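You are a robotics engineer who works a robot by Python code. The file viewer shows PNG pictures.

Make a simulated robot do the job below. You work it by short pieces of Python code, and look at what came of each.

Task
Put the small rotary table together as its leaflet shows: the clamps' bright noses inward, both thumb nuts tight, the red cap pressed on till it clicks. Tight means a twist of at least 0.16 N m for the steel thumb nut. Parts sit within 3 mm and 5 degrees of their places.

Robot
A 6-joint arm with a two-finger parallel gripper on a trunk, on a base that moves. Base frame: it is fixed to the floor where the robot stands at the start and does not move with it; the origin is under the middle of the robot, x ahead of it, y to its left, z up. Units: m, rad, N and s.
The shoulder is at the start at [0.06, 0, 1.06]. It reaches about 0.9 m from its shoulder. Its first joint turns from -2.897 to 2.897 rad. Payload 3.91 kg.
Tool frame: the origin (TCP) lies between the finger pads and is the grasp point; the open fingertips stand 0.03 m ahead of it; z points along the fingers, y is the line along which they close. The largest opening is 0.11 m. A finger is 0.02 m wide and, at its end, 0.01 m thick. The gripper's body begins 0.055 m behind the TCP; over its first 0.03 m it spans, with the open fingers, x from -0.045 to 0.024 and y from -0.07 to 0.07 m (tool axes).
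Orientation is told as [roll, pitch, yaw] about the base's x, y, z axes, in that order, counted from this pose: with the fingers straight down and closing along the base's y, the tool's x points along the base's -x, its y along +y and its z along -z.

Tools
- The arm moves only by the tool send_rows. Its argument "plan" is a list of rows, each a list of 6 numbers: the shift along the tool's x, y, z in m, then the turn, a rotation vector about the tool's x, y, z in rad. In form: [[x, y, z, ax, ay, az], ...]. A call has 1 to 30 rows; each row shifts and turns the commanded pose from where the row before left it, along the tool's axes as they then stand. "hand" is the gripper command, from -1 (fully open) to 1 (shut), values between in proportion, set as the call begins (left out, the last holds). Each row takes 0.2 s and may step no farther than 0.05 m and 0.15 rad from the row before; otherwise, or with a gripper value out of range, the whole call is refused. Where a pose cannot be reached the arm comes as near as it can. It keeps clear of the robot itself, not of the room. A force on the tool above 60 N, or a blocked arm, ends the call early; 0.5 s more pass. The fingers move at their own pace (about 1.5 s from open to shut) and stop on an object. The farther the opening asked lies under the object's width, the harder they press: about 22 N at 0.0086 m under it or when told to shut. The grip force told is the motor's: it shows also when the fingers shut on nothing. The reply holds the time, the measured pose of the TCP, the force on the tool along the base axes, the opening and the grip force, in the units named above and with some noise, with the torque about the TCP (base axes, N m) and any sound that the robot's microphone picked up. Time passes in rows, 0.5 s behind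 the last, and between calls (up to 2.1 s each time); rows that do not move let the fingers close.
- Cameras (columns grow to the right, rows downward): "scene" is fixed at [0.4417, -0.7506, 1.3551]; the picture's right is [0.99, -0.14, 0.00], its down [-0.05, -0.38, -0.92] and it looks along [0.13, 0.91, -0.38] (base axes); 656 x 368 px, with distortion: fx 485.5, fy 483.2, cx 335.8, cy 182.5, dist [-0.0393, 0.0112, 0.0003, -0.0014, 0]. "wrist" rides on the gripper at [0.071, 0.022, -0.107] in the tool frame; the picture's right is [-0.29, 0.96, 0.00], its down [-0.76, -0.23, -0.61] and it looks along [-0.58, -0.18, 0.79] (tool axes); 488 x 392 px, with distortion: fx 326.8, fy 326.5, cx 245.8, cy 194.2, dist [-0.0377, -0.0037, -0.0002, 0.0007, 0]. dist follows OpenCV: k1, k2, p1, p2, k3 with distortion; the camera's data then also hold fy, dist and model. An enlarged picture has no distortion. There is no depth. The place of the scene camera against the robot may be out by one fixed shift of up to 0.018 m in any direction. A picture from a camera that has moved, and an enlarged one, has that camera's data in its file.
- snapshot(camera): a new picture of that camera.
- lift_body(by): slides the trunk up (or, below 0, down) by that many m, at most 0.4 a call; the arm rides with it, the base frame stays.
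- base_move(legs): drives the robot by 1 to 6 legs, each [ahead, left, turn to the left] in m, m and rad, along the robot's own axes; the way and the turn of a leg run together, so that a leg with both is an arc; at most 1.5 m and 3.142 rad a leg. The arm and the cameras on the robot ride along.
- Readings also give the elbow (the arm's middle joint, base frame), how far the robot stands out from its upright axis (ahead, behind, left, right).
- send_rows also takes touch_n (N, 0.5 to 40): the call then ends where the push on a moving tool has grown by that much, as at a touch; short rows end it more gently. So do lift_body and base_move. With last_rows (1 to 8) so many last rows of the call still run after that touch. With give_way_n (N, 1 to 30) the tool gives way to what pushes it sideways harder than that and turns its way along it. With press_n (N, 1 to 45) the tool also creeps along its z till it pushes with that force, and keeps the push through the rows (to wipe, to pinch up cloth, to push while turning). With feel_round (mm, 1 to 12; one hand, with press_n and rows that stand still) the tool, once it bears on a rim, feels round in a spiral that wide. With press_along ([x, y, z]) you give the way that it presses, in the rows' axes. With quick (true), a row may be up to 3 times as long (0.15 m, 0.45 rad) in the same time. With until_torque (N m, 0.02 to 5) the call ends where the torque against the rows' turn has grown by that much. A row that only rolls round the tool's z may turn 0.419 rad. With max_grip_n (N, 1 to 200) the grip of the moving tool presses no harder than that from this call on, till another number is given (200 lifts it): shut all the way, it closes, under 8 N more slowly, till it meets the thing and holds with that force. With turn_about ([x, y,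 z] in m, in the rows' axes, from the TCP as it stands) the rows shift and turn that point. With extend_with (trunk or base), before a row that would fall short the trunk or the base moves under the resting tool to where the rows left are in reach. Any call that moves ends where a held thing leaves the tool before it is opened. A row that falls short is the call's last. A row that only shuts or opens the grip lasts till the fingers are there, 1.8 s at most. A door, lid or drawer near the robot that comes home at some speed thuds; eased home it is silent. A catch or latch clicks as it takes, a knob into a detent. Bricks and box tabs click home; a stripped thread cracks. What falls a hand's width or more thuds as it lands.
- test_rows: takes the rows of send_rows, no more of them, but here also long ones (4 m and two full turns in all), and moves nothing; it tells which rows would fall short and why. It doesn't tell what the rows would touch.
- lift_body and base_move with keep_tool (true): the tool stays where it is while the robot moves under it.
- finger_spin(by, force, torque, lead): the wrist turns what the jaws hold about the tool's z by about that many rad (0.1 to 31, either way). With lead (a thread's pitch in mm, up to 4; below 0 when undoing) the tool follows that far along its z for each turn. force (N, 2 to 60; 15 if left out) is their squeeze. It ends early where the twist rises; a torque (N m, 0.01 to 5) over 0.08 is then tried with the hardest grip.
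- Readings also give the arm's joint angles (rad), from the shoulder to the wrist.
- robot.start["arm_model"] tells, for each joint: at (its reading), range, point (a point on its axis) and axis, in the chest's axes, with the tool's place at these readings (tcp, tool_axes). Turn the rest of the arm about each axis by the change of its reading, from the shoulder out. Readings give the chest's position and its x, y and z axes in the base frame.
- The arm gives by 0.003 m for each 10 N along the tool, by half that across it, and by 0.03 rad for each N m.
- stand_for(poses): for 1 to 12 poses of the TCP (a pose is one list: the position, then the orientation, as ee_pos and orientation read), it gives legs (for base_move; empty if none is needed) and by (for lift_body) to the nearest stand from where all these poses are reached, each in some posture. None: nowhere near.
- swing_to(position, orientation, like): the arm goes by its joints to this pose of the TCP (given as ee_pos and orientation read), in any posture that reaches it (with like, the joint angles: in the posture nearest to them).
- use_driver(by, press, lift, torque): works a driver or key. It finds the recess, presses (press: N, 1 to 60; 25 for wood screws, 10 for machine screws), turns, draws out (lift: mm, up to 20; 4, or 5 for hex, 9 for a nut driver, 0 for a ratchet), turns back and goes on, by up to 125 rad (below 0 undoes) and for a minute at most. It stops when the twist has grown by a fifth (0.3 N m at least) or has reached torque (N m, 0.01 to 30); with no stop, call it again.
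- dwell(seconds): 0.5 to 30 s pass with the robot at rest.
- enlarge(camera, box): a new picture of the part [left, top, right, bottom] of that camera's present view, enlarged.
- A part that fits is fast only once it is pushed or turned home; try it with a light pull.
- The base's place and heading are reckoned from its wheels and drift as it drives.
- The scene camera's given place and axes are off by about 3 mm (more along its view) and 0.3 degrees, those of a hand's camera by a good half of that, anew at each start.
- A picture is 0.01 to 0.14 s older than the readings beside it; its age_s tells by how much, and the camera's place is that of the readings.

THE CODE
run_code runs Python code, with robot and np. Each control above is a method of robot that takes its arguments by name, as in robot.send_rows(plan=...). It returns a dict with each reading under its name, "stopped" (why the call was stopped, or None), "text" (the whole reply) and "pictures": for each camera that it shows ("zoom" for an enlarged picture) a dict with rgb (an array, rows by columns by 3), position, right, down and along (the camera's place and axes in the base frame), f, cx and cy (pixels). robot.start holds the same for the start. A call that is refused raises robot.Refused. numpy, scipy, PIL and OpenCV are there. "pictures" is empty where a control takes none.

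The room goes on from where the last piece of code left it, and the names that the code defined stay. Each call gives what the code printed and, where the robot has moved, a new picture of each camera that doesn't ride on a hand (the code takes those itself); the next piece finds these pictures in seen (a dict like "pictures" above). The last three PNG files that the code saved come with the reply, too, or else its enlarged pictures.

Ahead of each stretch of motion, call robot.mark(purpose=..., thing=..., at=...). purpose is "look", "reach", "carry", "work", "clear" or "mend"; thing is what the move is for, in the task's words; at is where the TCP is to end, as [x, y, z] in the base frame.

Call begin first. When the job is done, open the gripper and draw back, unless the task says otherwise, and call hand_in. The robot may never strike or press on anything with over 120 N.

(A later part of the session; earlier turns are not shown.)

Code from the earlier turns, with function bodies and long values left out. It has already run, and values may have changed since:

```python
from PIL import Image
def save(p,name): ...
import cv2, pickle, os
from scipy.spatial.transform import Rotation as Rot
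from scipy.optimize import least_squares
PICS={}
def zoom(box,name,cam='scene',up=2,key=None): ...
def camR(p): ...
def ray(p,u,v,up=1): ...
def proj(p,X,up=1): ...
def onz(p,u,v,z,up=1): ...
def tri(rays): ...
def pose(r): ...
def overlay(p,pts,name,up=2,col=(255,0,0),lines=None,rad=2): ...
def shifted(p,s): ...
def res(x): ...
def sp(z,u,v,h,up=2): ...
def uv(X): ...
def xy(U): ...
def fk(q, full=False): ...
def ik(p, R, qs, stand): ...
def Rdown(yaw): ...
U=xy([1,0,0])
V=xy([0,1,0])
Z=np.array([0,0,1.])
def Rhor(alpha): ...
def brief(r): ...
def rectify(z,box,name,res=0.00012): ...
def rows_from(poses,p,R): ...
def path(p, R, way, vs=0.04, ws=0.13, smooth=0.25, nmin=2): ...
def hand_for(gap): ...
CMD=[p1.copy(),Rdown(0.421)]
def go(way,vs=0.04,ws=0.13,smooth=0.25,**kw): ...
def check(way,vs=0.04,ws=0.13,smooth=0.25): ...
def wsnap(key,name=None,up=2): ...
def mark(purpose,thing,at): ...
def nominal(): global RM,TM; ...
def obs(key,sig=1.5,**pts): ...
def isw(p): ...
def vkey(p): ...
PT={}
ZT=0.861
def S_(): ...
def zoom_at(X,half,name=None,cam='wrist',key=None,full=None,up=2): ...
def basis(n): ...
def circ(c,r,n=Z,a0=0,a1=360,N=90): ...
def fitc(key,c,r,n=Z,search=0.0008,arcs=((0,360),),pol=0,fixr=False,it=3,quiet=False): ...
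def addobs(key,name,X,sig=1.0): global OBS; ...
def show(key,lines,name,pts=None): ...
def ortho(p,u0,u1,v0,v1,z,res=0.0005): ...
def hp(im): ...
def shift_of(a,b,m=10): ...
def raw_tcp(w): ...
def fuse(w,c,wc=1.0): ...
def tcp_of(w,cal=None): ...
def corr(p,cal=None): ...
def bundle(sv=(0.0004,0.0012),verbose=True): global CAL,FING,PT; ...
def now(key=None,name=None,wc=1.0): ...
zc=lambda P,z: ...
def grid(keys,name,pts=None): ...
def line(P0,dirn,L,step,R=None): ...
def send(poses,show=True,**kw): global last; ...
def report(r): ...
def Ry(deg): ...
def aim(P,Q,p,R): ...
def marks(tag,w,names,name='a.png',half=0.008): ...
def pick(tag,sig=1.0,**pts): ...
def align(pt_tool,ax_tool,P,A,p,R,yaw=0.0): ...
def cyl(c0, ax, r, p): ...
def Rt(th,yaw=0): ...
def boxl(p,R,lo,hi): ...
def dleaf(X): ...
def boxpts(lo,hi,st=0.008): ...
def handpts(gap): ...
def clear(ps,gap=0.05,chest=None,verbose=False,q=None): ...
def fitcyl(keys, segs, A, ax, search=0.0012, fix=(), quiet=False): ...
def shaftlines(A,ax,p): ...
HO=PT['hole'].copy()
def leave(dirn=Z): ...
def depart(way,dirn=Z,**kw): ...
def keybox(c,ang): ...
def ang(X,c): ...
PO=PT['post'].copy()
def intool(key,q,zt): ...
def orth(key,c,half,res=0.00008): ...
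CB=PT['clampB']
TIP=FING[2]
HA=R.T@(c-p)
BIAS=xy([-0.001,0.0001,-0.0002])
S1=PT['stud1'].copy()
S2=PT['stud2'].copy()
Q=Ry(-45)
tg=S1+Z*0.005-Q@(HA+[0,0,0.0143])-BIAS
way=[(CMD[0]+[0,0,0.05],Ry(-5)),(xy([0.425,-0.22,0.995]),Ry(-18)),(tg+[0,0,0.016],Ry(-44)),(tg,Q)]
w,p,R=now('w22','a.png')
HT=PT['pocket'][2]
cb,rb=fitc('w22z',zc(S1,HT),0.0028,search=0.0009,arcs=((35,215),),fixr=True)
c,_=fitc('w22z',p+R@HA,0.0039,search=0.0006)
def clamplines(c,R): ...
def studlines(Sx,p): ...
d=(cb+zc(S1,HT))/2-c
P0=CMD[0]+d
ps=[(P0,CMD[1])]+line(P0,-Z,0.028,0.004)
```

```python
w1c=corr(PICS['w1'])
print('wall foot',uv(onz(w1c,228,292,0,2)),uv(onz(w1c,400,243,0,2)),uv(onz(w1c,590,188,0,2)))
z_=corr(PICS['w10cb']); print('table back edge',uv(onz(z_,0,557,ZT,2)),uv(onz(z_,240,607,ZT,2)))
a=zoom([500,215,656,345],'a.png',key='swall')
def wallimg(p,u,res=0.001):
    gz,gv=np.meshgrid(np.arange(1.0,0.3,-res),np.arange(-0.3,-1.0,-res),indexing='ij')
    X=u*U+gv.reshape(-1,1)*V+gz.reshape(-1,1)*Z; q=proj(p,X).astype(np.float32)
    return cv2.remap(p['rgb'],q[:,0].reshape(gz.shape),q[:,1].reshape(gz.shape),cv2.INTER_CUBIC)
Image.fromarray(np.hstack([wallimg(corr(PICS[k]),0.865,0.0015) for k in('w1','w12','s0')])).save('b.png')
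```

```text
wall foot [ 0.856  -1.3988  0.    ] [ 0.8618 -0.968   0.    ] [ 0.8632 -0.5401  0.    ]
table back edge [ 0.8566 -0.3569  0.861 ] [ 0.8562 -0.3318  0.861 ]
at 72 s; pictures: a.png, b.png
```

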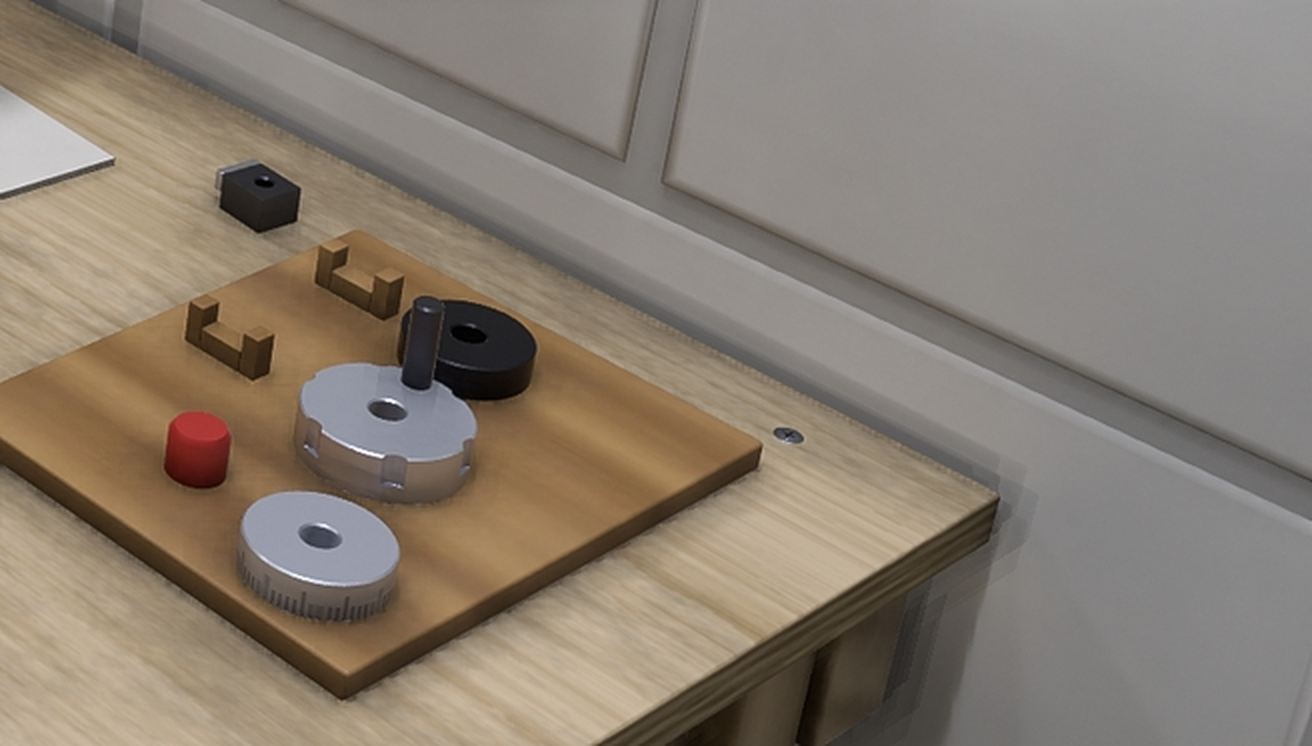

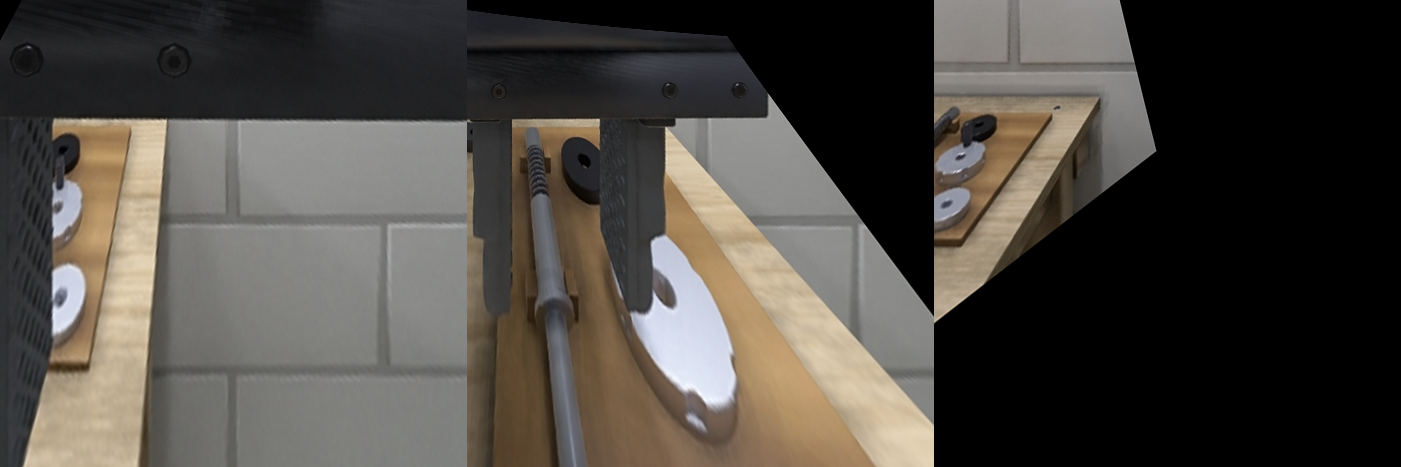

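```python
p14,R14=tcp_of(PICS['w14']); z_=corr(PICS['s14'])
for q in((163,225),(520,128),(157,75),(514,0)):
    for zt in(-0.055,-0.072):
        o,d=ray(z_,*q,2); o=R14.T@(o-p14); d=R14.T@d; print(q,o+d*(zt-o[2])/d[2])
z_=corr(PICS['s14']); show('s14',boxl(p14,R14,(-.024,-.052,-.072),(.024,.052,-.055)),'a.png')
WALL=0.86
YB=82.9; nB=xy([np.cos(np.radians(YB)),np.sin(np.radians(YB)),0]); GB=CB-0.0015*nB
def tilt(R,axis,deg): return Rot.from_rotvec(np.array(axis)*np.radians(deg)).as_matrix()@R
for tu,tv in((0,0),(0,-4),(10,-4),(15,-4)):
    Q=tilt(tilt(Ry(YB),np.cross(nB,Z),tu),nB,tv); print(tu,tv,uv(Q[:,2]))
    clear([(zc(GB,h+0.864)-Q[:,2]*TIP,Q) for h in(0.06,0.0)],0.032,verbose=True,q=np.array([0,1,0,.7,0,1.3,-1.4]))
```

```text
(163, 225) [ 0.0223 -0.0508 -0.055 ]
(163, 225) [ 0.033  -0.0799 -0.072 ]
(520, 128) [-0.0234 -0.0521 -0.055 ]
(520, 128) [-0.0106 -0.0812 -0.072 ]
(157, 75) [ 0.0083 -0.015  -0.055 ]
(157, 75) [ 0.0196 -0.0458 -0.072 ]
(514, 0) [-0.0374 -0.0209 -0.055 ]
(514, 0) [-0.024  -0.0514 -0.072 ]
0 0 [ 0.  0. -1.]
[ 0.7975 -0.3248  0.9524] [-0.06  1.12  0.63 -0.    1.39 -1.39] [0.039 0.022 0.006 0.062 0.   ]
[ 0.7975 -0.3248  0.8924] [-0.06  1.19  0.67 -0.    1.28 -1.39] [0.053 0.011 0.006 0.002 0.   ]
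2 rows; clear: leaflet-hand 0.039 leaflet-forearm 0.011 wall 0.006 table 0.002 ikerr 0.0000 q end [-0.06  1.19  0.67 -0.    1.28 -1.39]
0 -4 [ 0.0692 -0.0086 -0.9976]
[ 0.7956 -0.3245  0.9523] [-0.07  1.06  0.74 -0.01  1.27 -1.38] [0.029 0.019 0.012 0.06  0.   ]
[ 0.7956 -0.3245  0.8923] [-0.07  1.14  0.78 -0.01  1.15 -1.38] [0.043 0.008 0.012 0.    0.   ]
2 rows; clear: leaflet-hand 0.029 leaflet-forearm 0.008 wall 0.012 table 0.000 ikerr 0.0000 q end [-0.07  1.14  0.78 -0.01  1.15 -1.38]
10 -4 [ 0.0896  0.1638 -0.9824]
[ 0.795  -0.3294  0.9519] [-0.    1.05  0.78  0.17  1.23 -1.51] [0.057 0.051 0.014 0.059 0.   ]
[ 0.795  -0.3294  0.8919] [-0.    1.13  0.82  0.18  1.11 -1.53] [ 0.069  0.046  0.014 -0.001  0.   ]
2 rows; clear: leaflet-hand 0.057 leaflet-forearm 0.046 wall 0.014 table -0.001 ikerr 0.0000 q end [-0.    1.13  0.82  0.18  1.11 -1.53]
15 -4 [ 0.0989  0.2485 -0.9636]
[ 0.7947 -0.3318  0.9513] [ 0.03  1.05  0.8   0.27  1.22 -1.57] [0.067 0.068 0.015 0.058 0.   ]
[ 0.7947 -0.3318  0.8913] [ 0.03  1.13  0.83  0.29  1.11 -1.61] [ 0.085  0.064  0.015 -0.002  0.   ]
2 rows; clear: leaflet-hand 0.067 leaflet-forearm 0.064 wall 0.015 table -0.002 ikerr 0.0000 q end [ 0.03  1.13  0.83  0.29  1.11 -1.61]
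at 72 s; pictures: a.png
```

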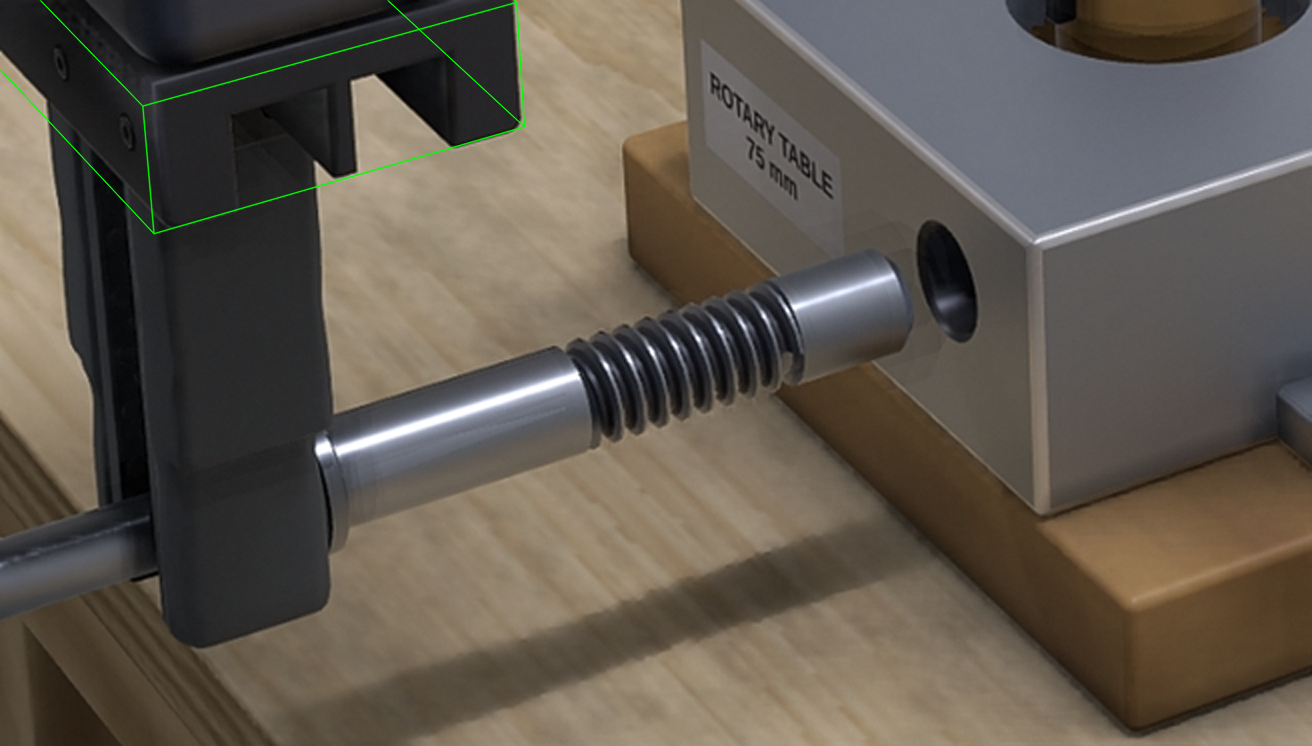

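```python
QB=tilt(tilt(Ry(YB),np.cross(nB,Z),10),nB,-3)
GBt=zc(GB,ZT+0.0045)-QB[:,2]*TIP; print(uv(GBt))
pre=GBt+Z*0.05-U*0.008-V*0.006
way=[(CMD[0]+[0,0,0.04],CMD[1]),(xy([0.56,-0.30,1.01]),Ry(15)),(xy([0.69,-0.36,0.985]),tilt(Ry(62),U,7)),(pre+Z*0.012-U*0.012,QB),(pre,QB)]
ps=depart(way,vs=0.035,ws=0.14); clear(ps,0.032,verbose=True); print(robot.test_rows(plan=rows_from(ps,*CMD))['text'])
```

```text
[ 0.7955 -0.3295  0.8934]
[ 0.4665 -0.1105  0.9594] [-0.69  0.5   1.72 -0.    0.91  1.47] [0.13  0.216 0.338 0.069 0.   ]
[ 0.4665 -0.1105  0.9596] [-0.69  0.5   1.72 -0.    0.92  1.47] [0.13  0.217 0.338 0.07  0.   ]
[ 0.4665 -0.1105  0.9704] [-0.69  0.48  1.71 -0.    0.95  1.47] [0.135 0.222 0.338 0.08  0.   ]
[ 0.4702 -0.1182  0.9906] [-0.67  0.44  1.7  -0.    1.    1.41] [0.142 0.228 0.336 0.101 0.   ]
[ 0.479  -0.136   1.0007] [-0.62  0.42  1.7  -0.    1.03  1.26] [0.139 0.224 0.329 0.111 0.   ]
[ 0.4911 -0.1604  1.002 ] [-0.55  0.41  1.71 -0.    1.03  1.05] [0.13  0.212 0.317 0.112 0.   ]
[ 0.5031 -0.1848  1.0034] [-0.48  0.4   1.71 -0.    1.03  0.85] [0.12  0.201 0.306 0.113 0.   ]
[ 0.5152 -0.2092  1.0048] [-0.41  0.4   1.71 -0.    1.04  0.65] [0.112 0.189 0.295 0.115 0.   ]
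[ 0.5272 -0.2336  1.0062] [-0.34  0.4   1.7  -0.    1.04  0.44] [0.103 0.177 0.285 0.116 0.   ]
[ 0.5392 -0.258   1.0076] [-0.27  0.41  1.68 -0.    1.05  0.24] [0.094 0.166 0.275 0.118 0.   ]
[ 0.5517 -0.2817  1.0088] [-0.21  0.42  1.66  0.    1.06  0.04] [0.085 0.156 0.26  0.119 0.   ]
[ 0.5674 -0.3002  1.008 ] [-0.15  0.45  1.62  0.01  1.07 -0.16] [0.077 0.146 0.242 0.118 0.   ]
[ 0.587  -0.3125  1.0048] [-0.11  0.49  1.57  0.03  1.07 -0.34] [0.065 0.132 0.222 0.114 0.   ]
[ 0.6081 -0.3222  1.0007] [-0.07  0.55  1.5   0.05  1.08 -0.52] [0.055 0.118 0.201 0.11  0.   ]
[ 0.6293 -0.332   0.9967] [-0.04  0.6   1.43  0.07  1.1  -0.7 ] [0.051 0.106 0.178 0.105 0.   ]
[ 0.6504 -0.3417  0.9926] [-0.01  0.65  1.36  0.09  1.12 -0.87] [0.05  0.097 0.154 0.101 0.   ]
[ 0.6717 -0.3511  0.9884] [ 0.01  0.71  1.27  0.12  1.16 -1.03] [0.049 0.092 0.131 0.096 0.   ]
[ 0.6959 -0.3546  0.9822] [ 0.03  0.78  1.18  0.13  1.18 -1.18] [0.048 0.085 0.106 0.09  0.   ]
[ 0.7239 -0.3503  0.9733] [ 0.02  0.85  1.07  0.15  1.19 -1.31] [0.046 0.073 0.079 0.082 0.   ]
[ 0.7537 -0.342   0.9623] [ 0.01  0.93  0.96  0.16  1.2  -1.43] [0.047 0.062 0.052 0.07  0.   ]
[ 0.7797 -0.3357  0.9507] [ 0.01  1.01  0.85  0.18  1.21 -1.52] [0.057 0.056 0.028 0.058 0.   ]
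[ 0.7875 -0.3355  0.9434] [ 0.01  1.05  0.81  0.18  1.22 -1.52] [0.063 0.055 0.02  0.051 0.   ]
22 rows; clear: leaflet-hand 0.046 leaflet-forearm 0.055 wall 0.020 table 0.051 ikerr 0.0000 q end [ 0.01  1.05  0.81  0.18  1.22 -1.52]
every row is in reach
at 72 s; pictures: scene
```

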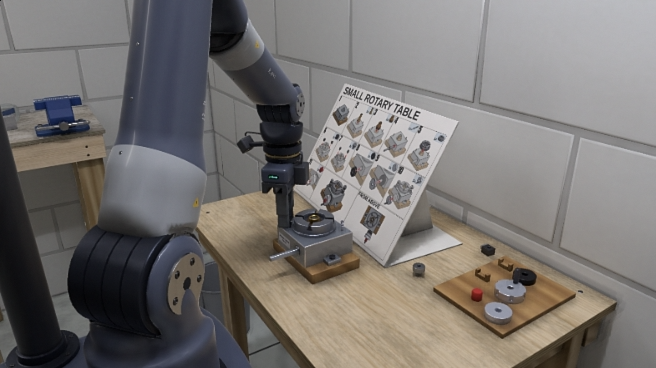

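```python
mark('clear','first clamp',CMD[0]+[0,0,0.04])
mark('reach','second clamp',GBt)
r=send(ps,hand=hand_for(0.032))
w,p,R=now('w24','a.png'); zoom_at(CB,0.025,'b.png',key='w24c',full=w); zoom_at(PO-Z*0.01,0.05,'c.png',cam='scene',key='s24');
c,_=fitc('w24c',CB,0.0039,search=0.001)
```

```text
t: 77.8; orientation: [-0.054, -0.178, 1.88]; wrist_force: [0.4, 0.5, 0.5]; torque: [-0.03, 0.01, -0.01]; finger_gap: 0.0325; grasp_force: 0.1; joint angles: [0.007, 1.033, 0.0, 0.829, 0.183, 1.211, -1.518] | uv [ 0.7851 -0.3367  0.9443] | chest z 1.0603
tcp uv [ 0.7861 -0.3359  0.944 ] vs cmd mm [-1.3981 -0.3586  0.6396] rot mrad [ 3.3641  1.0652 -5.2984]
w24c c [ 798.0494 -324.7212  875.6091] r 3.36 inl 0.80
at 78 s; pictures: scene, a.png, b.png, c.png
```

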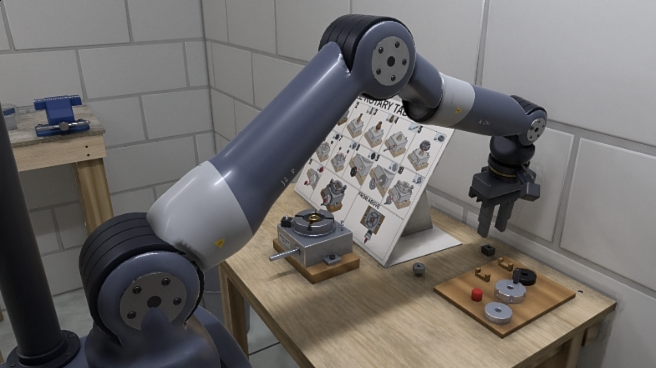

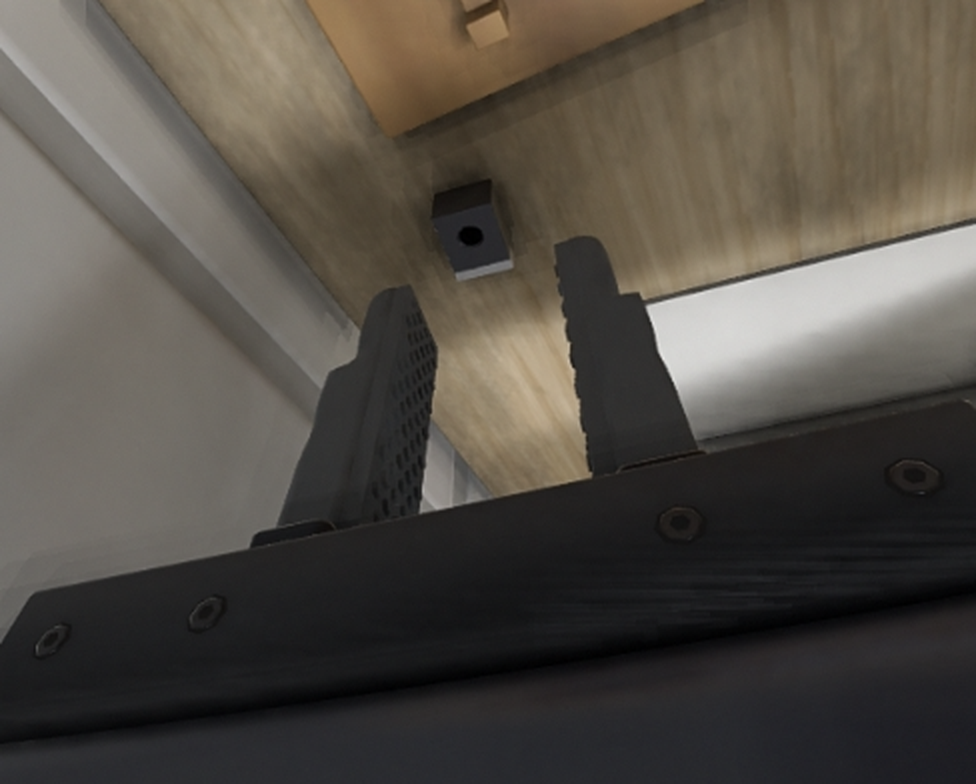

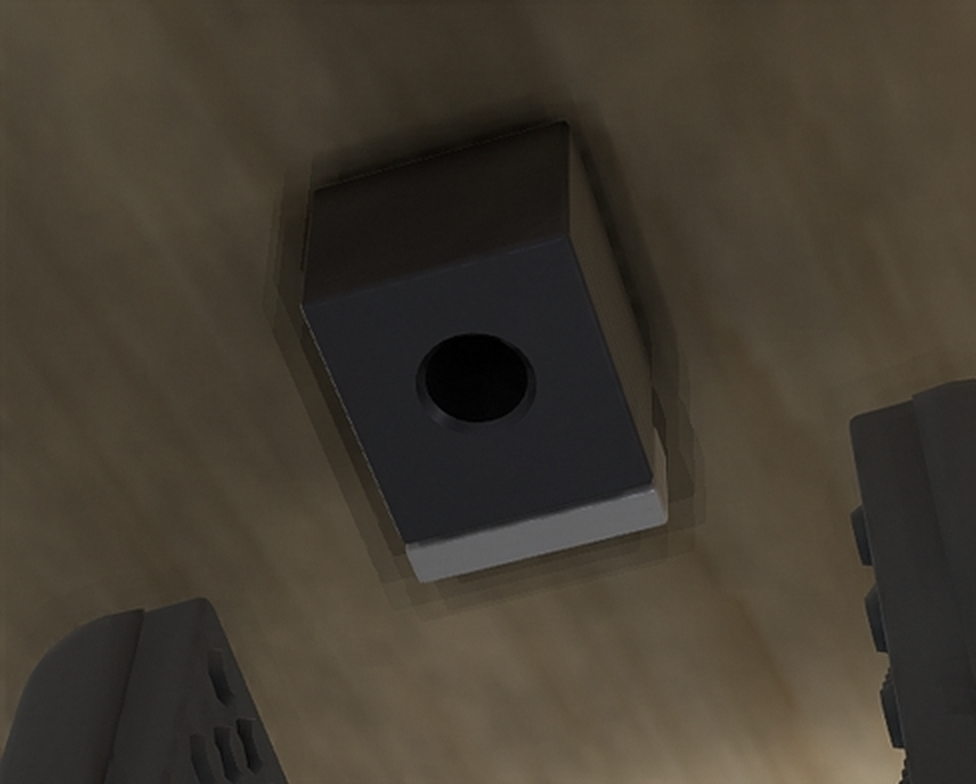

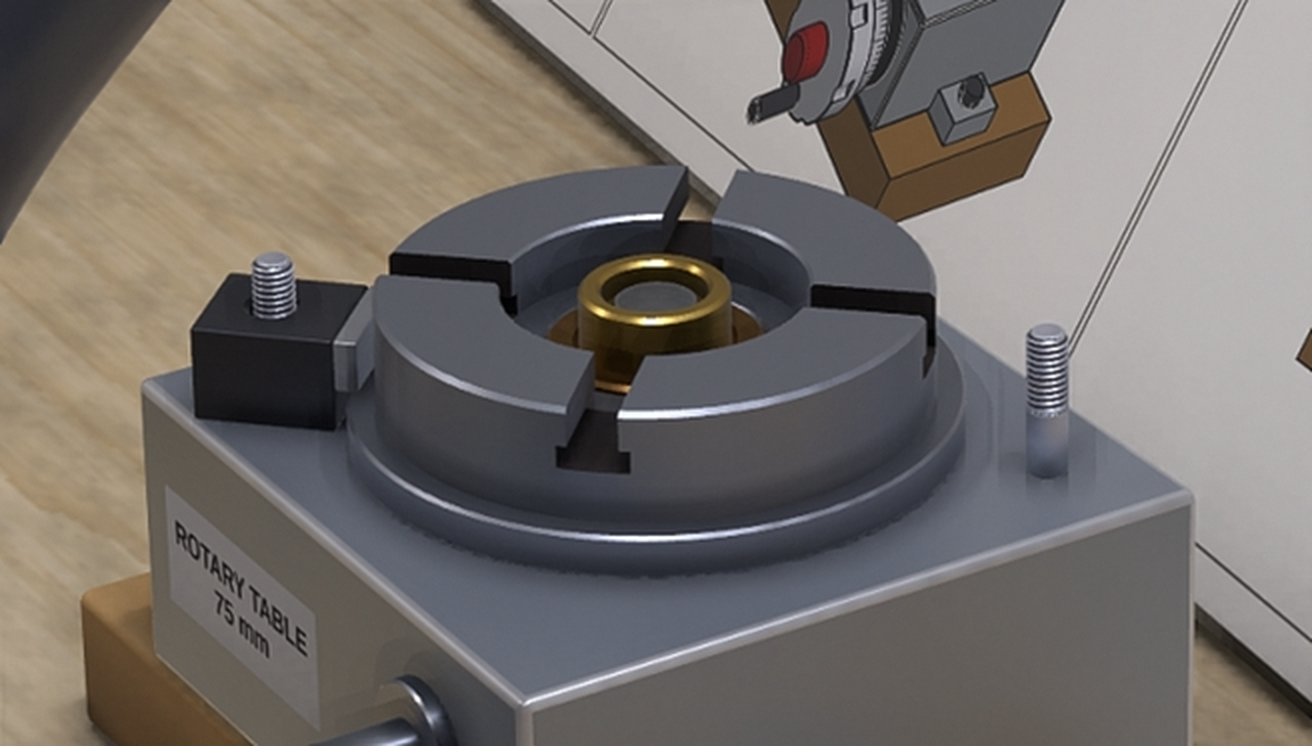

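```python
z_=corr(PICS['w24c']); c=onz(z_,476,383,0.8751,2); print(uv(c),uv(CB))
print([ang(onz(z_,*a,0.8751,2),onz(z_,*b,0.8751,2)) for a,b in(((419,583),(301,307)),((663,523),(570,237)))])
c=(c+CB)/2; GBt=zc(c-0.0015*nB,ZT+0.0045)-QB[:,2]*TIP
P1=aim(GBt,CMD[1],p,R)[0]
r=go([(P1+Z*0.022,CMD[1]),(P1,CMD[1])],vs=0.012,smooth=0.15)
r=send([tuple(CMD)],hand=1.0)
w,p,R=now('w25'); zoom_at(CB,0.025,'b.png',key='w25c',full=w); zoom_at(CB+Z*0.01,0.03,'c.png',cam='scene',key='s25');
```

```text
[ 0.7984 -0.324   0.8751] [ 0.7977 -0.3233  0.8756]
[(np.float64(82.78431259427529), np.float64(23.041028443243864)), (np.float64(82.04680851422647), np.float64(22.86519209398559))]
t: 79.5; orientation: [-0.051, -0.179, 1.878]; wrist_force: [-0.1, 0.2, 0.4]; torque: [-0.02, -0.01, -0.01]; finger_gap: 0.0325; grasp_force: 0.1; joint angles: [-0.005, 1.131, 0.0, 0.799, 0.187, 1.143, -1.52] | uv [ 0.7964 -0.3285  0.8938] | chest z 1.0603
t: 80.2; orientation: [-0.051, -0.177, 1.879]; wrist_force: [-0.5, -0.1, 1.1]; mean force: [-0.13, -0.14, 0.3]; torque: [0.01, 0.03, -0.01]; finger_gap: 0.0178; grasp_force: 22.3; joint angles: [-0.003, 1.133, 0.0, 0.794, 0.187, 1.147, -1.52] | uv [ 0.7958 -0.3284  0.894 ] | chest z 1.0604
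tcp uv [ 0.796  -0.3292  0.8937] vs cmd mm [-1.186   0.2799  0.9523] rot mrad [ 1.6689  3.0399 -4.0607]
at 80 s; pictures: scene, b.png, c.png
```

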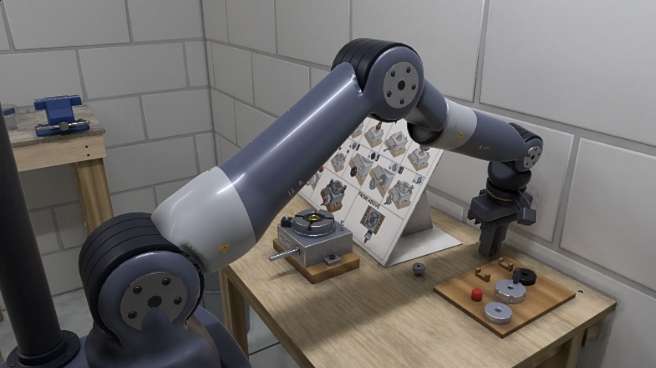

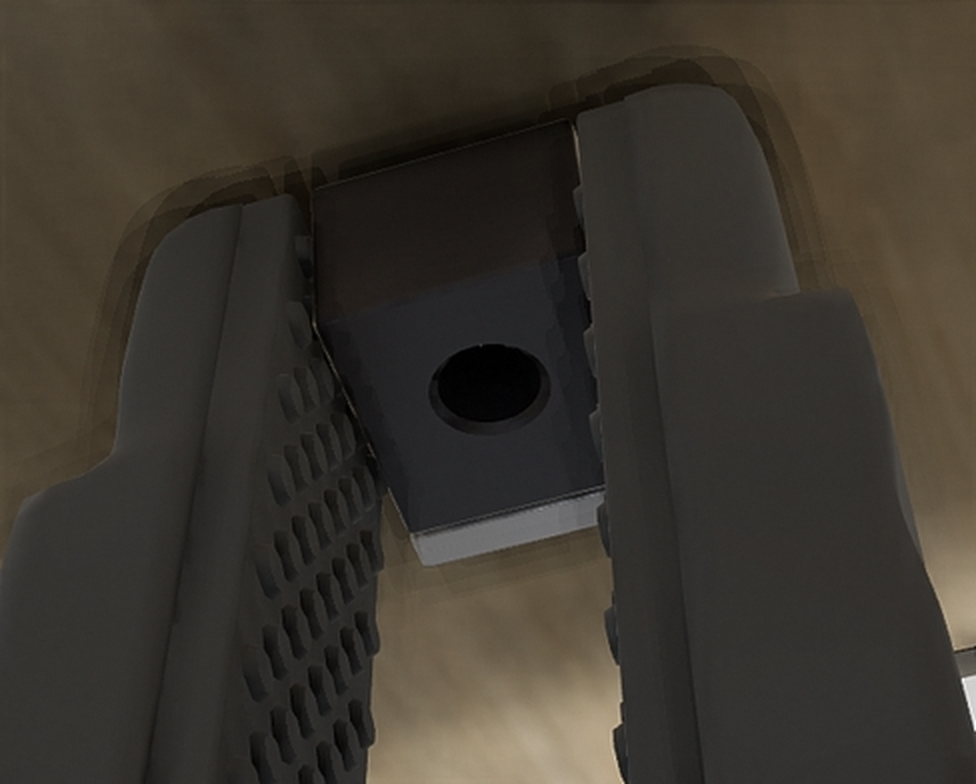

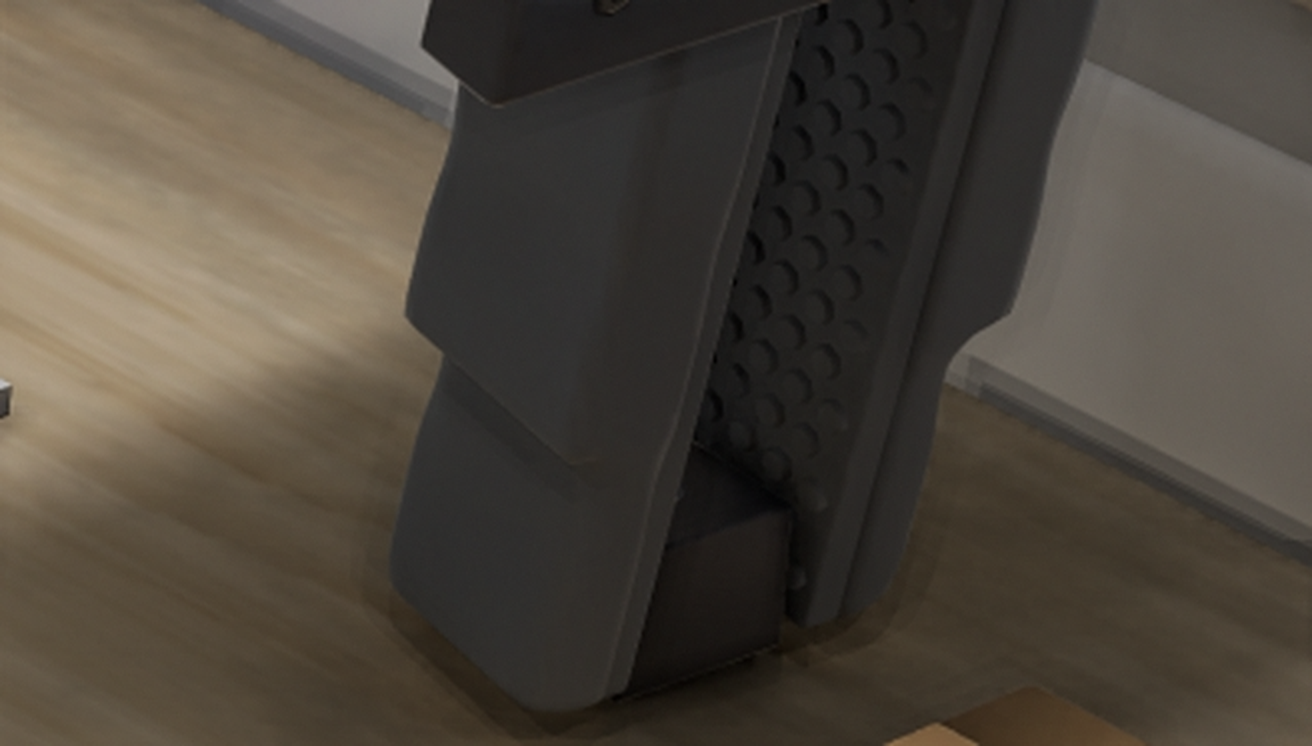

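```python
def fitclamp(key,pts,x0):
    z_=corr(PICS[key]); pt,Rt_=tcp_of(PICS[key])
    M=dict(hole=(0,0,0),bbm=(0.0087,-0.0088,0.0138),bbp=(0.0087,0.0088,0.0138),btm=(0.0087,-0.0088,0),btp=(0.0087,0.0088,0),nose=(-0.0142,-0.0088,0))
    def f(x):
        Rc=Rot.from_rotvec([0,x[3],0]).as_matrix()
        return np.r_[np.ravel([proj(z_,pt+Rt_@(x[:3]+Rc@np.array(M[k])),2)[0]-q for k,q in pts.items()])/2,(x[:3]-x0[:3])/[.002,.0002,.0004],(x[3]-x0[3])/0.01]
    s=least_squares(f,x0,x_scale=1e-3); print(s.x,np.round(s.fun,1)); return s.x
fitclamp('w21c',dict(hole=(496,395),bbm=(335,213),bbp=(587,148),btm=(325,319),nose=(434,598)),np.r_[HA,0])
h0=R.T@(onz(corr(PICS['w25c']),489,388,0.8753,2)-p); print(h0,R.T@(-Z)); th0=np.arctan2((R.T@(-Z))[0],(R.T@(-Z))[2])
xB=fitclamp('w25c',dict(hole=(489,388),bbm=(316,187),bbp=(574,120),btm=(318,322),nose=(425,566)),np.r_[h0[0],0,h0[2],th0])
RcB=Rot.from_rotvec([0,xB[3],0]).as_matrix(); HB=xB[:3]
Q=Ry(135)@RcB.T; tg=S2+Z*0.005-Q@(HB+RcB@[0,0,0.0138])-BIAS; print(uv(tg),uv(Q[:,2]))
way=[(CMD[0]+Z*0.035-U*0.004,CMD[1]),(xy([0.74,-0.35,0.975]),CMD[1]),(xy([0.61,-0.345,1.0]),Ry(95)@RcB.T),(xy([0.545,-0.25,1.005]),Ry(120)@RcB.T),(tg+[0,0,0.016],Q),(tg,Q)]
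ps=path(*CMD,way,vs=0.03); clear(ps+[(tg-Z*0.027,Q)],0.018,verbose=True); print(robot.test_rows(plan=rows_from(ps,*CMD))['text'])
```

```text
[-0.0012  0.0001  0.0176 -0.0012] [ 0.8  0.9  0.1  1.  -0.1 -1.  -0.9 -0.4 -0.2 -0.3 -0.   0.6  0.5 -0.1]
[-0.0026  0.      0.0192] [0.1759 0.0499 0.9831]
[-0.0027  0.0001  0.0193  0.1693] [ 1.  -0.  -0.   0.9 -1.  -0.8 -0.9  0.5  0.6 -0.5 -0.   0.6  0.2 -0.8]
[ 0.5472 -0.1903  0.9856] [-0.1191  0.1191 -0.9857]
[ 0.7961 -0.3295  0.9026] [-0.    1.13  0.79  0.18  1.16 -1.52] [0.068 0.046 0.012 0.01  0.   ]
[ 0.7872 -0.3321  0.9264] [ 0.    1.07  0.83  0.18  1.18 -1.52] [0.062 0.049 0.021 0.034 0.   ]
[ 0.7702 -0.3384  0.9482] [ 0.01  0.99  0.91  0.18  1.18 -1.53] [0.054 0.058 0.038 0.056 0.   ]
[ 0.7478 -0.3455  0.9657] [ 0.02  0.91  1.01  0.18  1.17 -1.55] [0.05  0.069 0.06  0.073 0.   ]
[ 0.7221 -0.3487  0.9775] [ 0.03  0.83  1.11  0.19  1.16 -1.59] [0.049 0.08  0.085 0.085 0.   ]
[ 0.6933 -0.3482  0.984 ] [ 0.03  0.76  1.21  0.19  1.14 -1.64] [0.051 0.091 0.114 0.092 0.   ]
[ 0.6639 -0.3471  0.9896] [ 0.03  0.69  1.31  0.19  1.13 -1.69] [0.052 0.104 0.143 0.098 0.   ]
[ 0.6348 -0.3455  0.9952] [ 0.03  0.62  1.41  0.19  1.12 -1.74] [0.064 0.12  0.17  0.104 0.   ]
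[ 0.6098 -0.3361  0.9993] [ 0.01  0.57  1.48  0.19  1.12 -1.79] [0.063 0.129 0.192 0.108 0.   ]
[ 0.5904 -0.3164  1.0015] [-0.03  0.53  1.54  0.19  1.11 -1.85] [0.057 0.131 0.208 0.11  0.   ]
[ 0.5735 -0.2917  1.0028] [-0.09  0.5   1.58  0.18  1.11 -1.9 ] [0.06  0.132 0.222 0.111 0.   ]
[ 0.5574 -0.2668  1.004 ] [-0.16  0.48  1.61  0.18  1.11 -1.95] [0.066 0.137 0.236 0.113 0.   ]
[ 0.548  -0.2402  1.004 ] [-0.23  0.48  1.61  0.18  1.12 -2.  ] [0.076 0.139 0.244 0.113 0.   ]
[ 0.5464 -0.2124  1.0017] [-0.3   0.5   1.58  0.17  1.13 -2.05] [0.079 0.138 0.241 0.11  0.   ]
[ 0.5472 -0.1909  0.995 ] [-0.35  0.54  1.55  0.17  1.13 -2.09] [0.077 0.133 0.232 0.104 0.   ]
[ 0.5472 -0.1903  0.9856] [-0.35  0.55  1.56  0.17  1.11 -2.1 ] [0.072 0.129 0.231 0.094 0.   ]
[ 0.5472 -0.1903  0.9586] [-0.35  0.6   1.58  0.18  1.04 -2.11] [0.059 0.115 0.231 0.067 0.   ]
17 rows; clear: leaflet-hand 0.049 leaflet-forearm 0.046 wall 0.012 table 0.010 ikerr 0.0000 q end [-0.35  0.6   1.58  0.18  1.04 -2.11]
every row is in reach
at 80 s; pictures: scene
```

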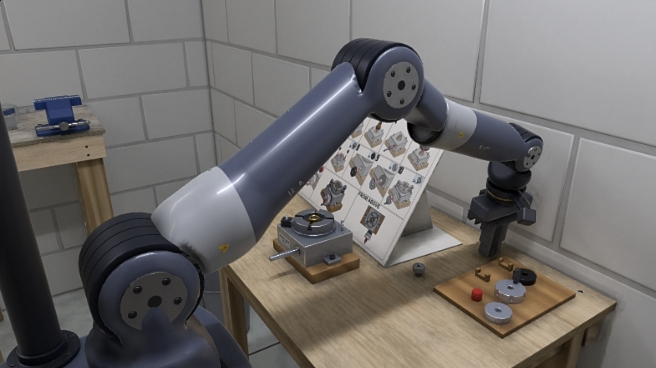

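```python
mark('carry','second clamp',zc(tg,0.959))
r=send(ps)
w,p,R=now('w26','a.png'); zoom_at(S2,0.03,'b.png',key='w26z',full=w); zoom_at(S2+Z*0.003,0.03,None,cam='scene',key='s26')
c=p+R@HB; Rc=R@RcB
cb,rb=fitc('w26z',zc(S2,HT),0.0028,search=0.0012,arcs=((-125,50),),fixr=True); print(uv(S2),'hole bottom',uv(c+Rc@[0,0,.0138]),uv(Rc[:,2]))
show('s26',clamplines(c,Rc)+studlines(S2,corr(PICS['s26'])),'c.png'); show('w26z',clamplines(c,Rc)+studlines(S2,corr(PICS['w26z']))+[circ(c,0.0039)],'b.png')
```

```text
t: 84.0; orientation: [0.001, -0.17, 2.783]; wrist_force: [0.3, -0.1, -0.7]; torque: [0.04, 0.02, 0.02]; finger_gap: 0.0178; grasp_force: 22.6; joint angles: [-0.354, 0.546, 0.0, 1.562, 0.171, 1.11, -2.091] | uv [ 0.5455 -0.1885  0.9857] | chest z 1.0587
tcp uv [ 0.5456 -0.1891  0.9861] vs cmd mm [-1.5524  1.1791  0.4814] rot mrad [-1.3273  1.8211 -0.5437]
w26z c [ 542.1351 -186.102   927.3671] r 2.80 inl 0.51
[ 0.5419 -0.1861  0.948 ] hole bottom [ 0.5413 -0.1851  0.9537] [-0.0022 -0.0005 -1.    ]
at 84 s; pictures: scene, a.png, c.png, b.png
```

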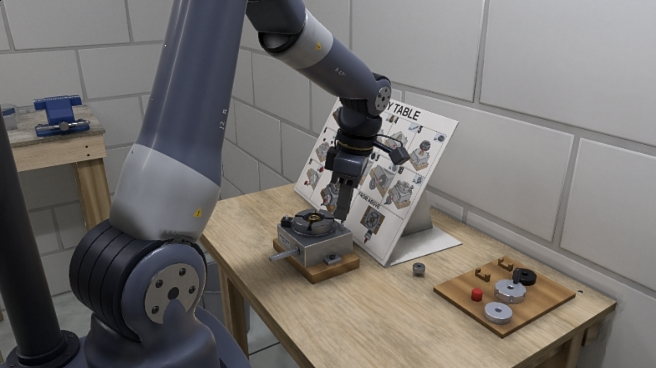

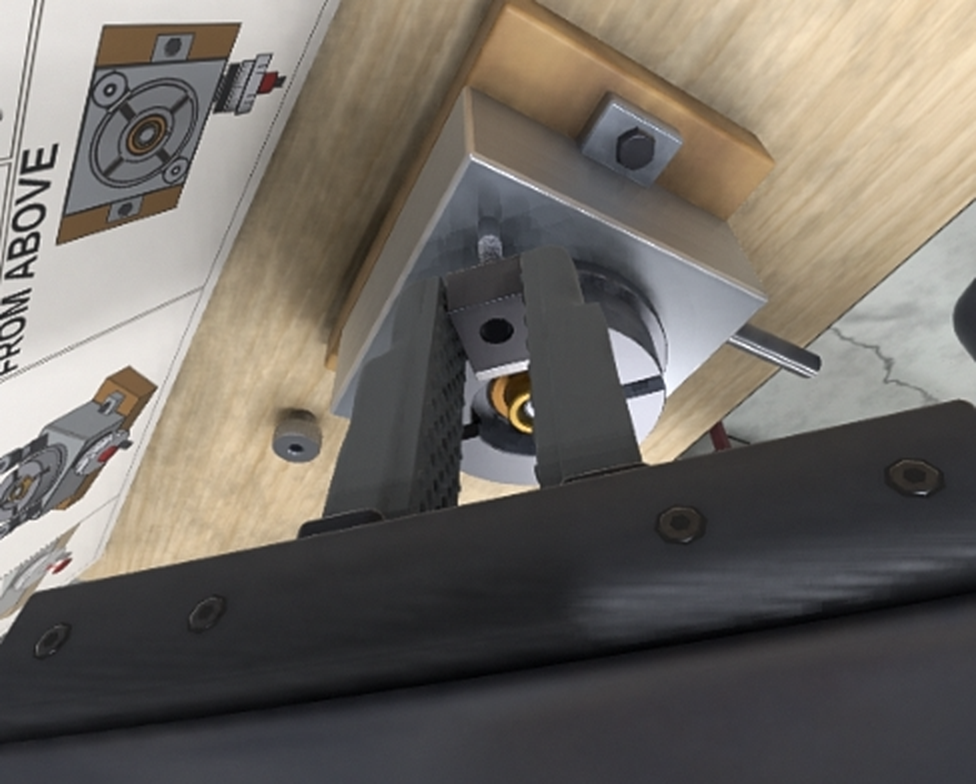

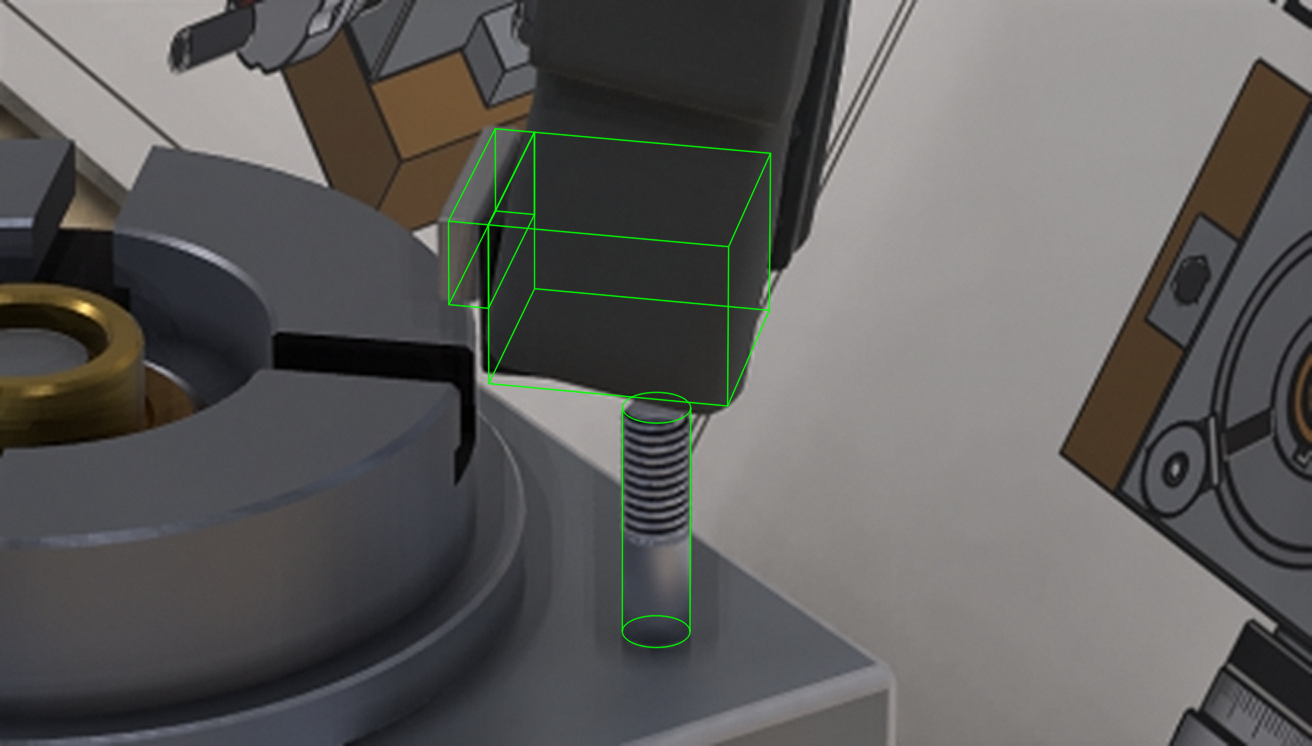

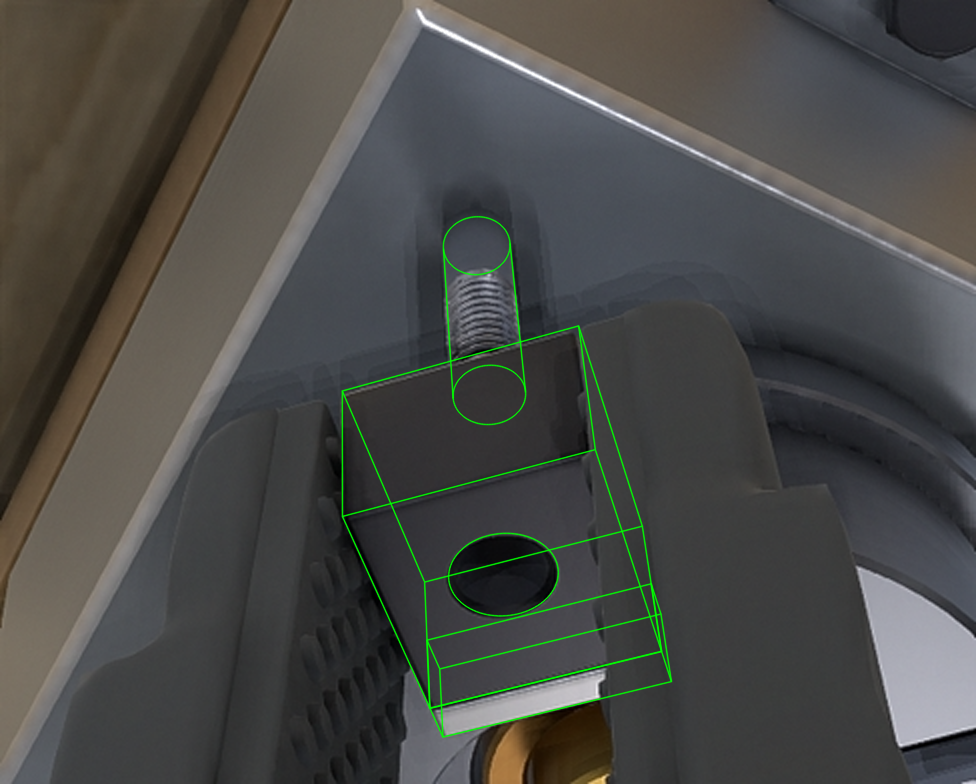

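```python
marks('w26',w,['boltR','nut2','topBR','topFR'],half=0.009)
zoom_at(HO-U*0.03,0.04,None,key='w26sh',full=w);
```

```text
at 84 s; pictures: a.png
```

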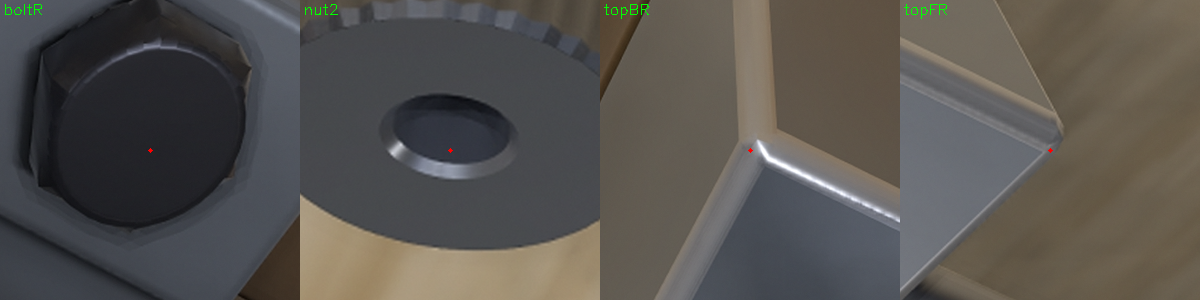

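```python
pick('w26',boltR=(149,135),nut2=(448,137))
P0=CMD[0]+xy([0.001,-0.0017,-0.002])
ps=[(P0,CMD[1])]+line(P0,-Z,0.028,0.004)
r=send(ps,touch_n=5)
zoom_at(S2-Z*0.005,0.03,'c.png',cam='scene',key='s27');
```

```text
t: 86.3; orientation: [0.001, -0.17, 2.781]; wrist_force: [-0.8, 0.9, -0.3]; torque: [0.03, 0.04, 0.04]; finger_gap: 0.0178; grasp_force: 22.3; joint angles: [-0.347, 0.592, 0.0, 1.587, 0.178, 1.042, -2.11]; stopped in row 8: the force on the tool changed by as much as was asked; the commanded pose now lies on the row's line, as far along as the tool got | uv [ 0.5465 -0.1925  0.9596] | chest z 1.0587
at 86 s; pictures: scene, c.png
```

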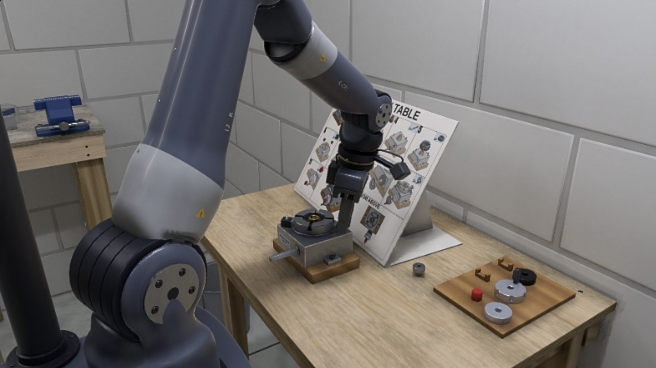

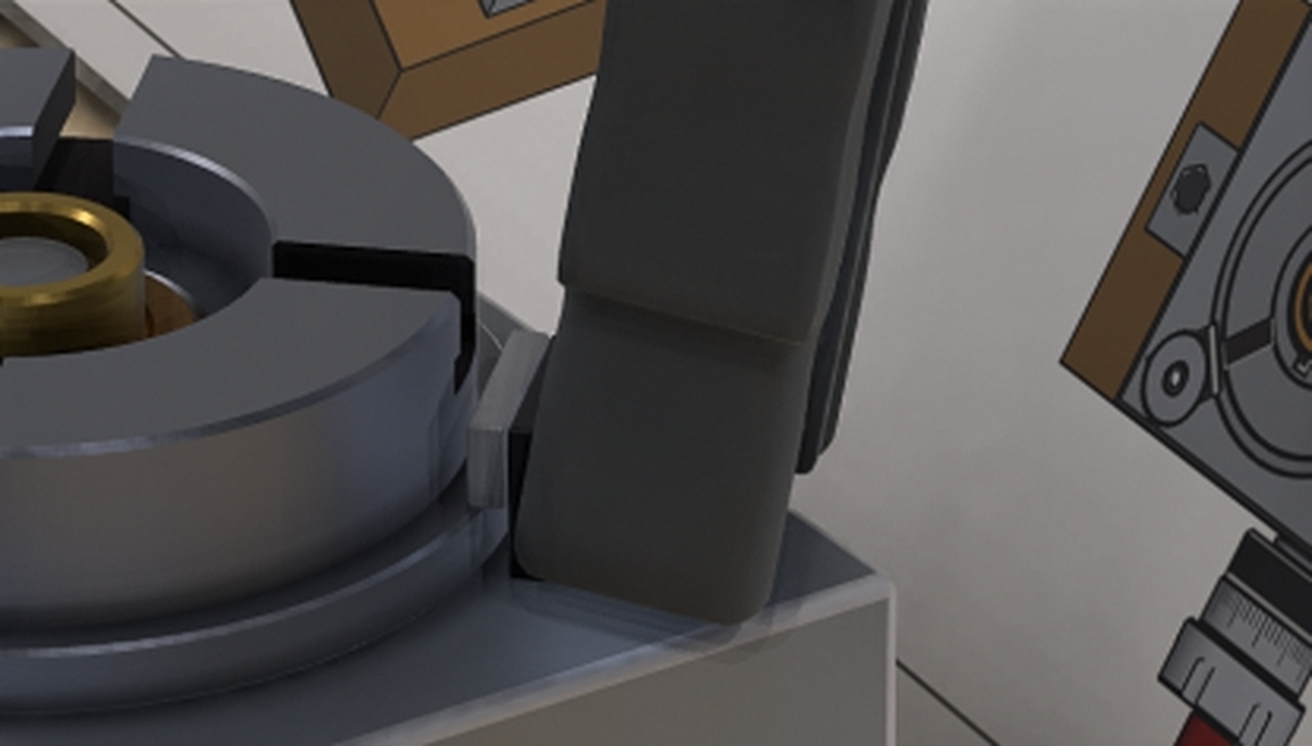

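```python
N1=PT['nut1'].copy(); N2=PT['nut2'].copy(); print(uv(N1),uv(N2))
H=handpts(0.036)
for y in range(-180,181,15):
    Q=Ry(y); print(y,[round(float(dleaf(zc(N,0.8812-0.008+TIP+h)+H@Q.T).min()),3) for N in(N1,N2) for h in(0,0.05)],end=' | ')
print()
c,_=fitc('w6n1',N1,0.0105,search=0.001,arcs=((-110,50),)); c,_=fitc('w6n1',N1,0.0036,search=0.0006)
def nutlines(c,p,ax=Z): return cyl((c-ax*0.0006,c-ax*0.010),ax,0.011,p)+cyl((c-ax*0.010,c-ax*0.0202),ax,0.0068,p)+[circ(c,0.0036,ax)]
z=zoom_at(N1-Z*0.01,0.02,None,cam='scene',key='sn1'); show('sn1',nutlines(N1,corr(z)),'a.png')
```

```text
[ 0.6307 -0.3049  0.8814] [ 0.5503 -0.011   0.8813]
-180 [-0.003, 0.012, 0.032, 0.056] | -165 [0.002, 0.012, 0.027, 0.051] | -150 [0.008, -0.002, 0.028, 0.052] | -135 [-0.003, -0.003, 0.034, 0.057] | -120 [-0.003, -0.003, 0.032, 0.056] | -105 [-0.003, -0.001, 0.032, 0.056] | -90 [-0.003, 0.018, 0.033, 0.057] | -75 [0.005, 0.005, 0.032, 0.056] | -60 [-0.001, 0.004, 0.033, 0.057] | -45 [-0.003, 0.006, 0.036, 0.059] | -30 [-0.003, 0.005, 0.04, 0.063] | -15 [-0.003, 0.003, 0.046, 0.069] | 0 [-0.003, 0.012, 0.049, 0.071] | 15 [0.002, 0.012, 0.042, 0.065] | 30 [-0.0, 0.016, 0.037, 0.061] | 45 [0.001, 0.018, 0.034, 0.057] | 60 [0.004, 0.015, 0.032, 0.056] | 75 [0.004, 0.012, 0.032, 0.056] | 90 [-0.001, 0.018, 0.033, 0.057] | 105 [0.005, 0.005, 0.032, 0.056] | 120 [-0.001, 0.004, 0.033, 0.057] | 135 [-0.003, 0.006, 0.036, 0.059] | 150 [-0.003, 0.005, 0.04, 0.063] | 165 [-0.003, 0.003, 0.037, 0.061] | 180 [-0.003, 0.012, 0.032, 0.056] | 
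w6n1 c [ 630.4029 -304.7062  881.4297] r 11.06 inl 0.87
w6n1 c [ 630.7312 -304.968   881.4297] r 3.87 inl 0.99
at 86 s; pictures: a.png
```

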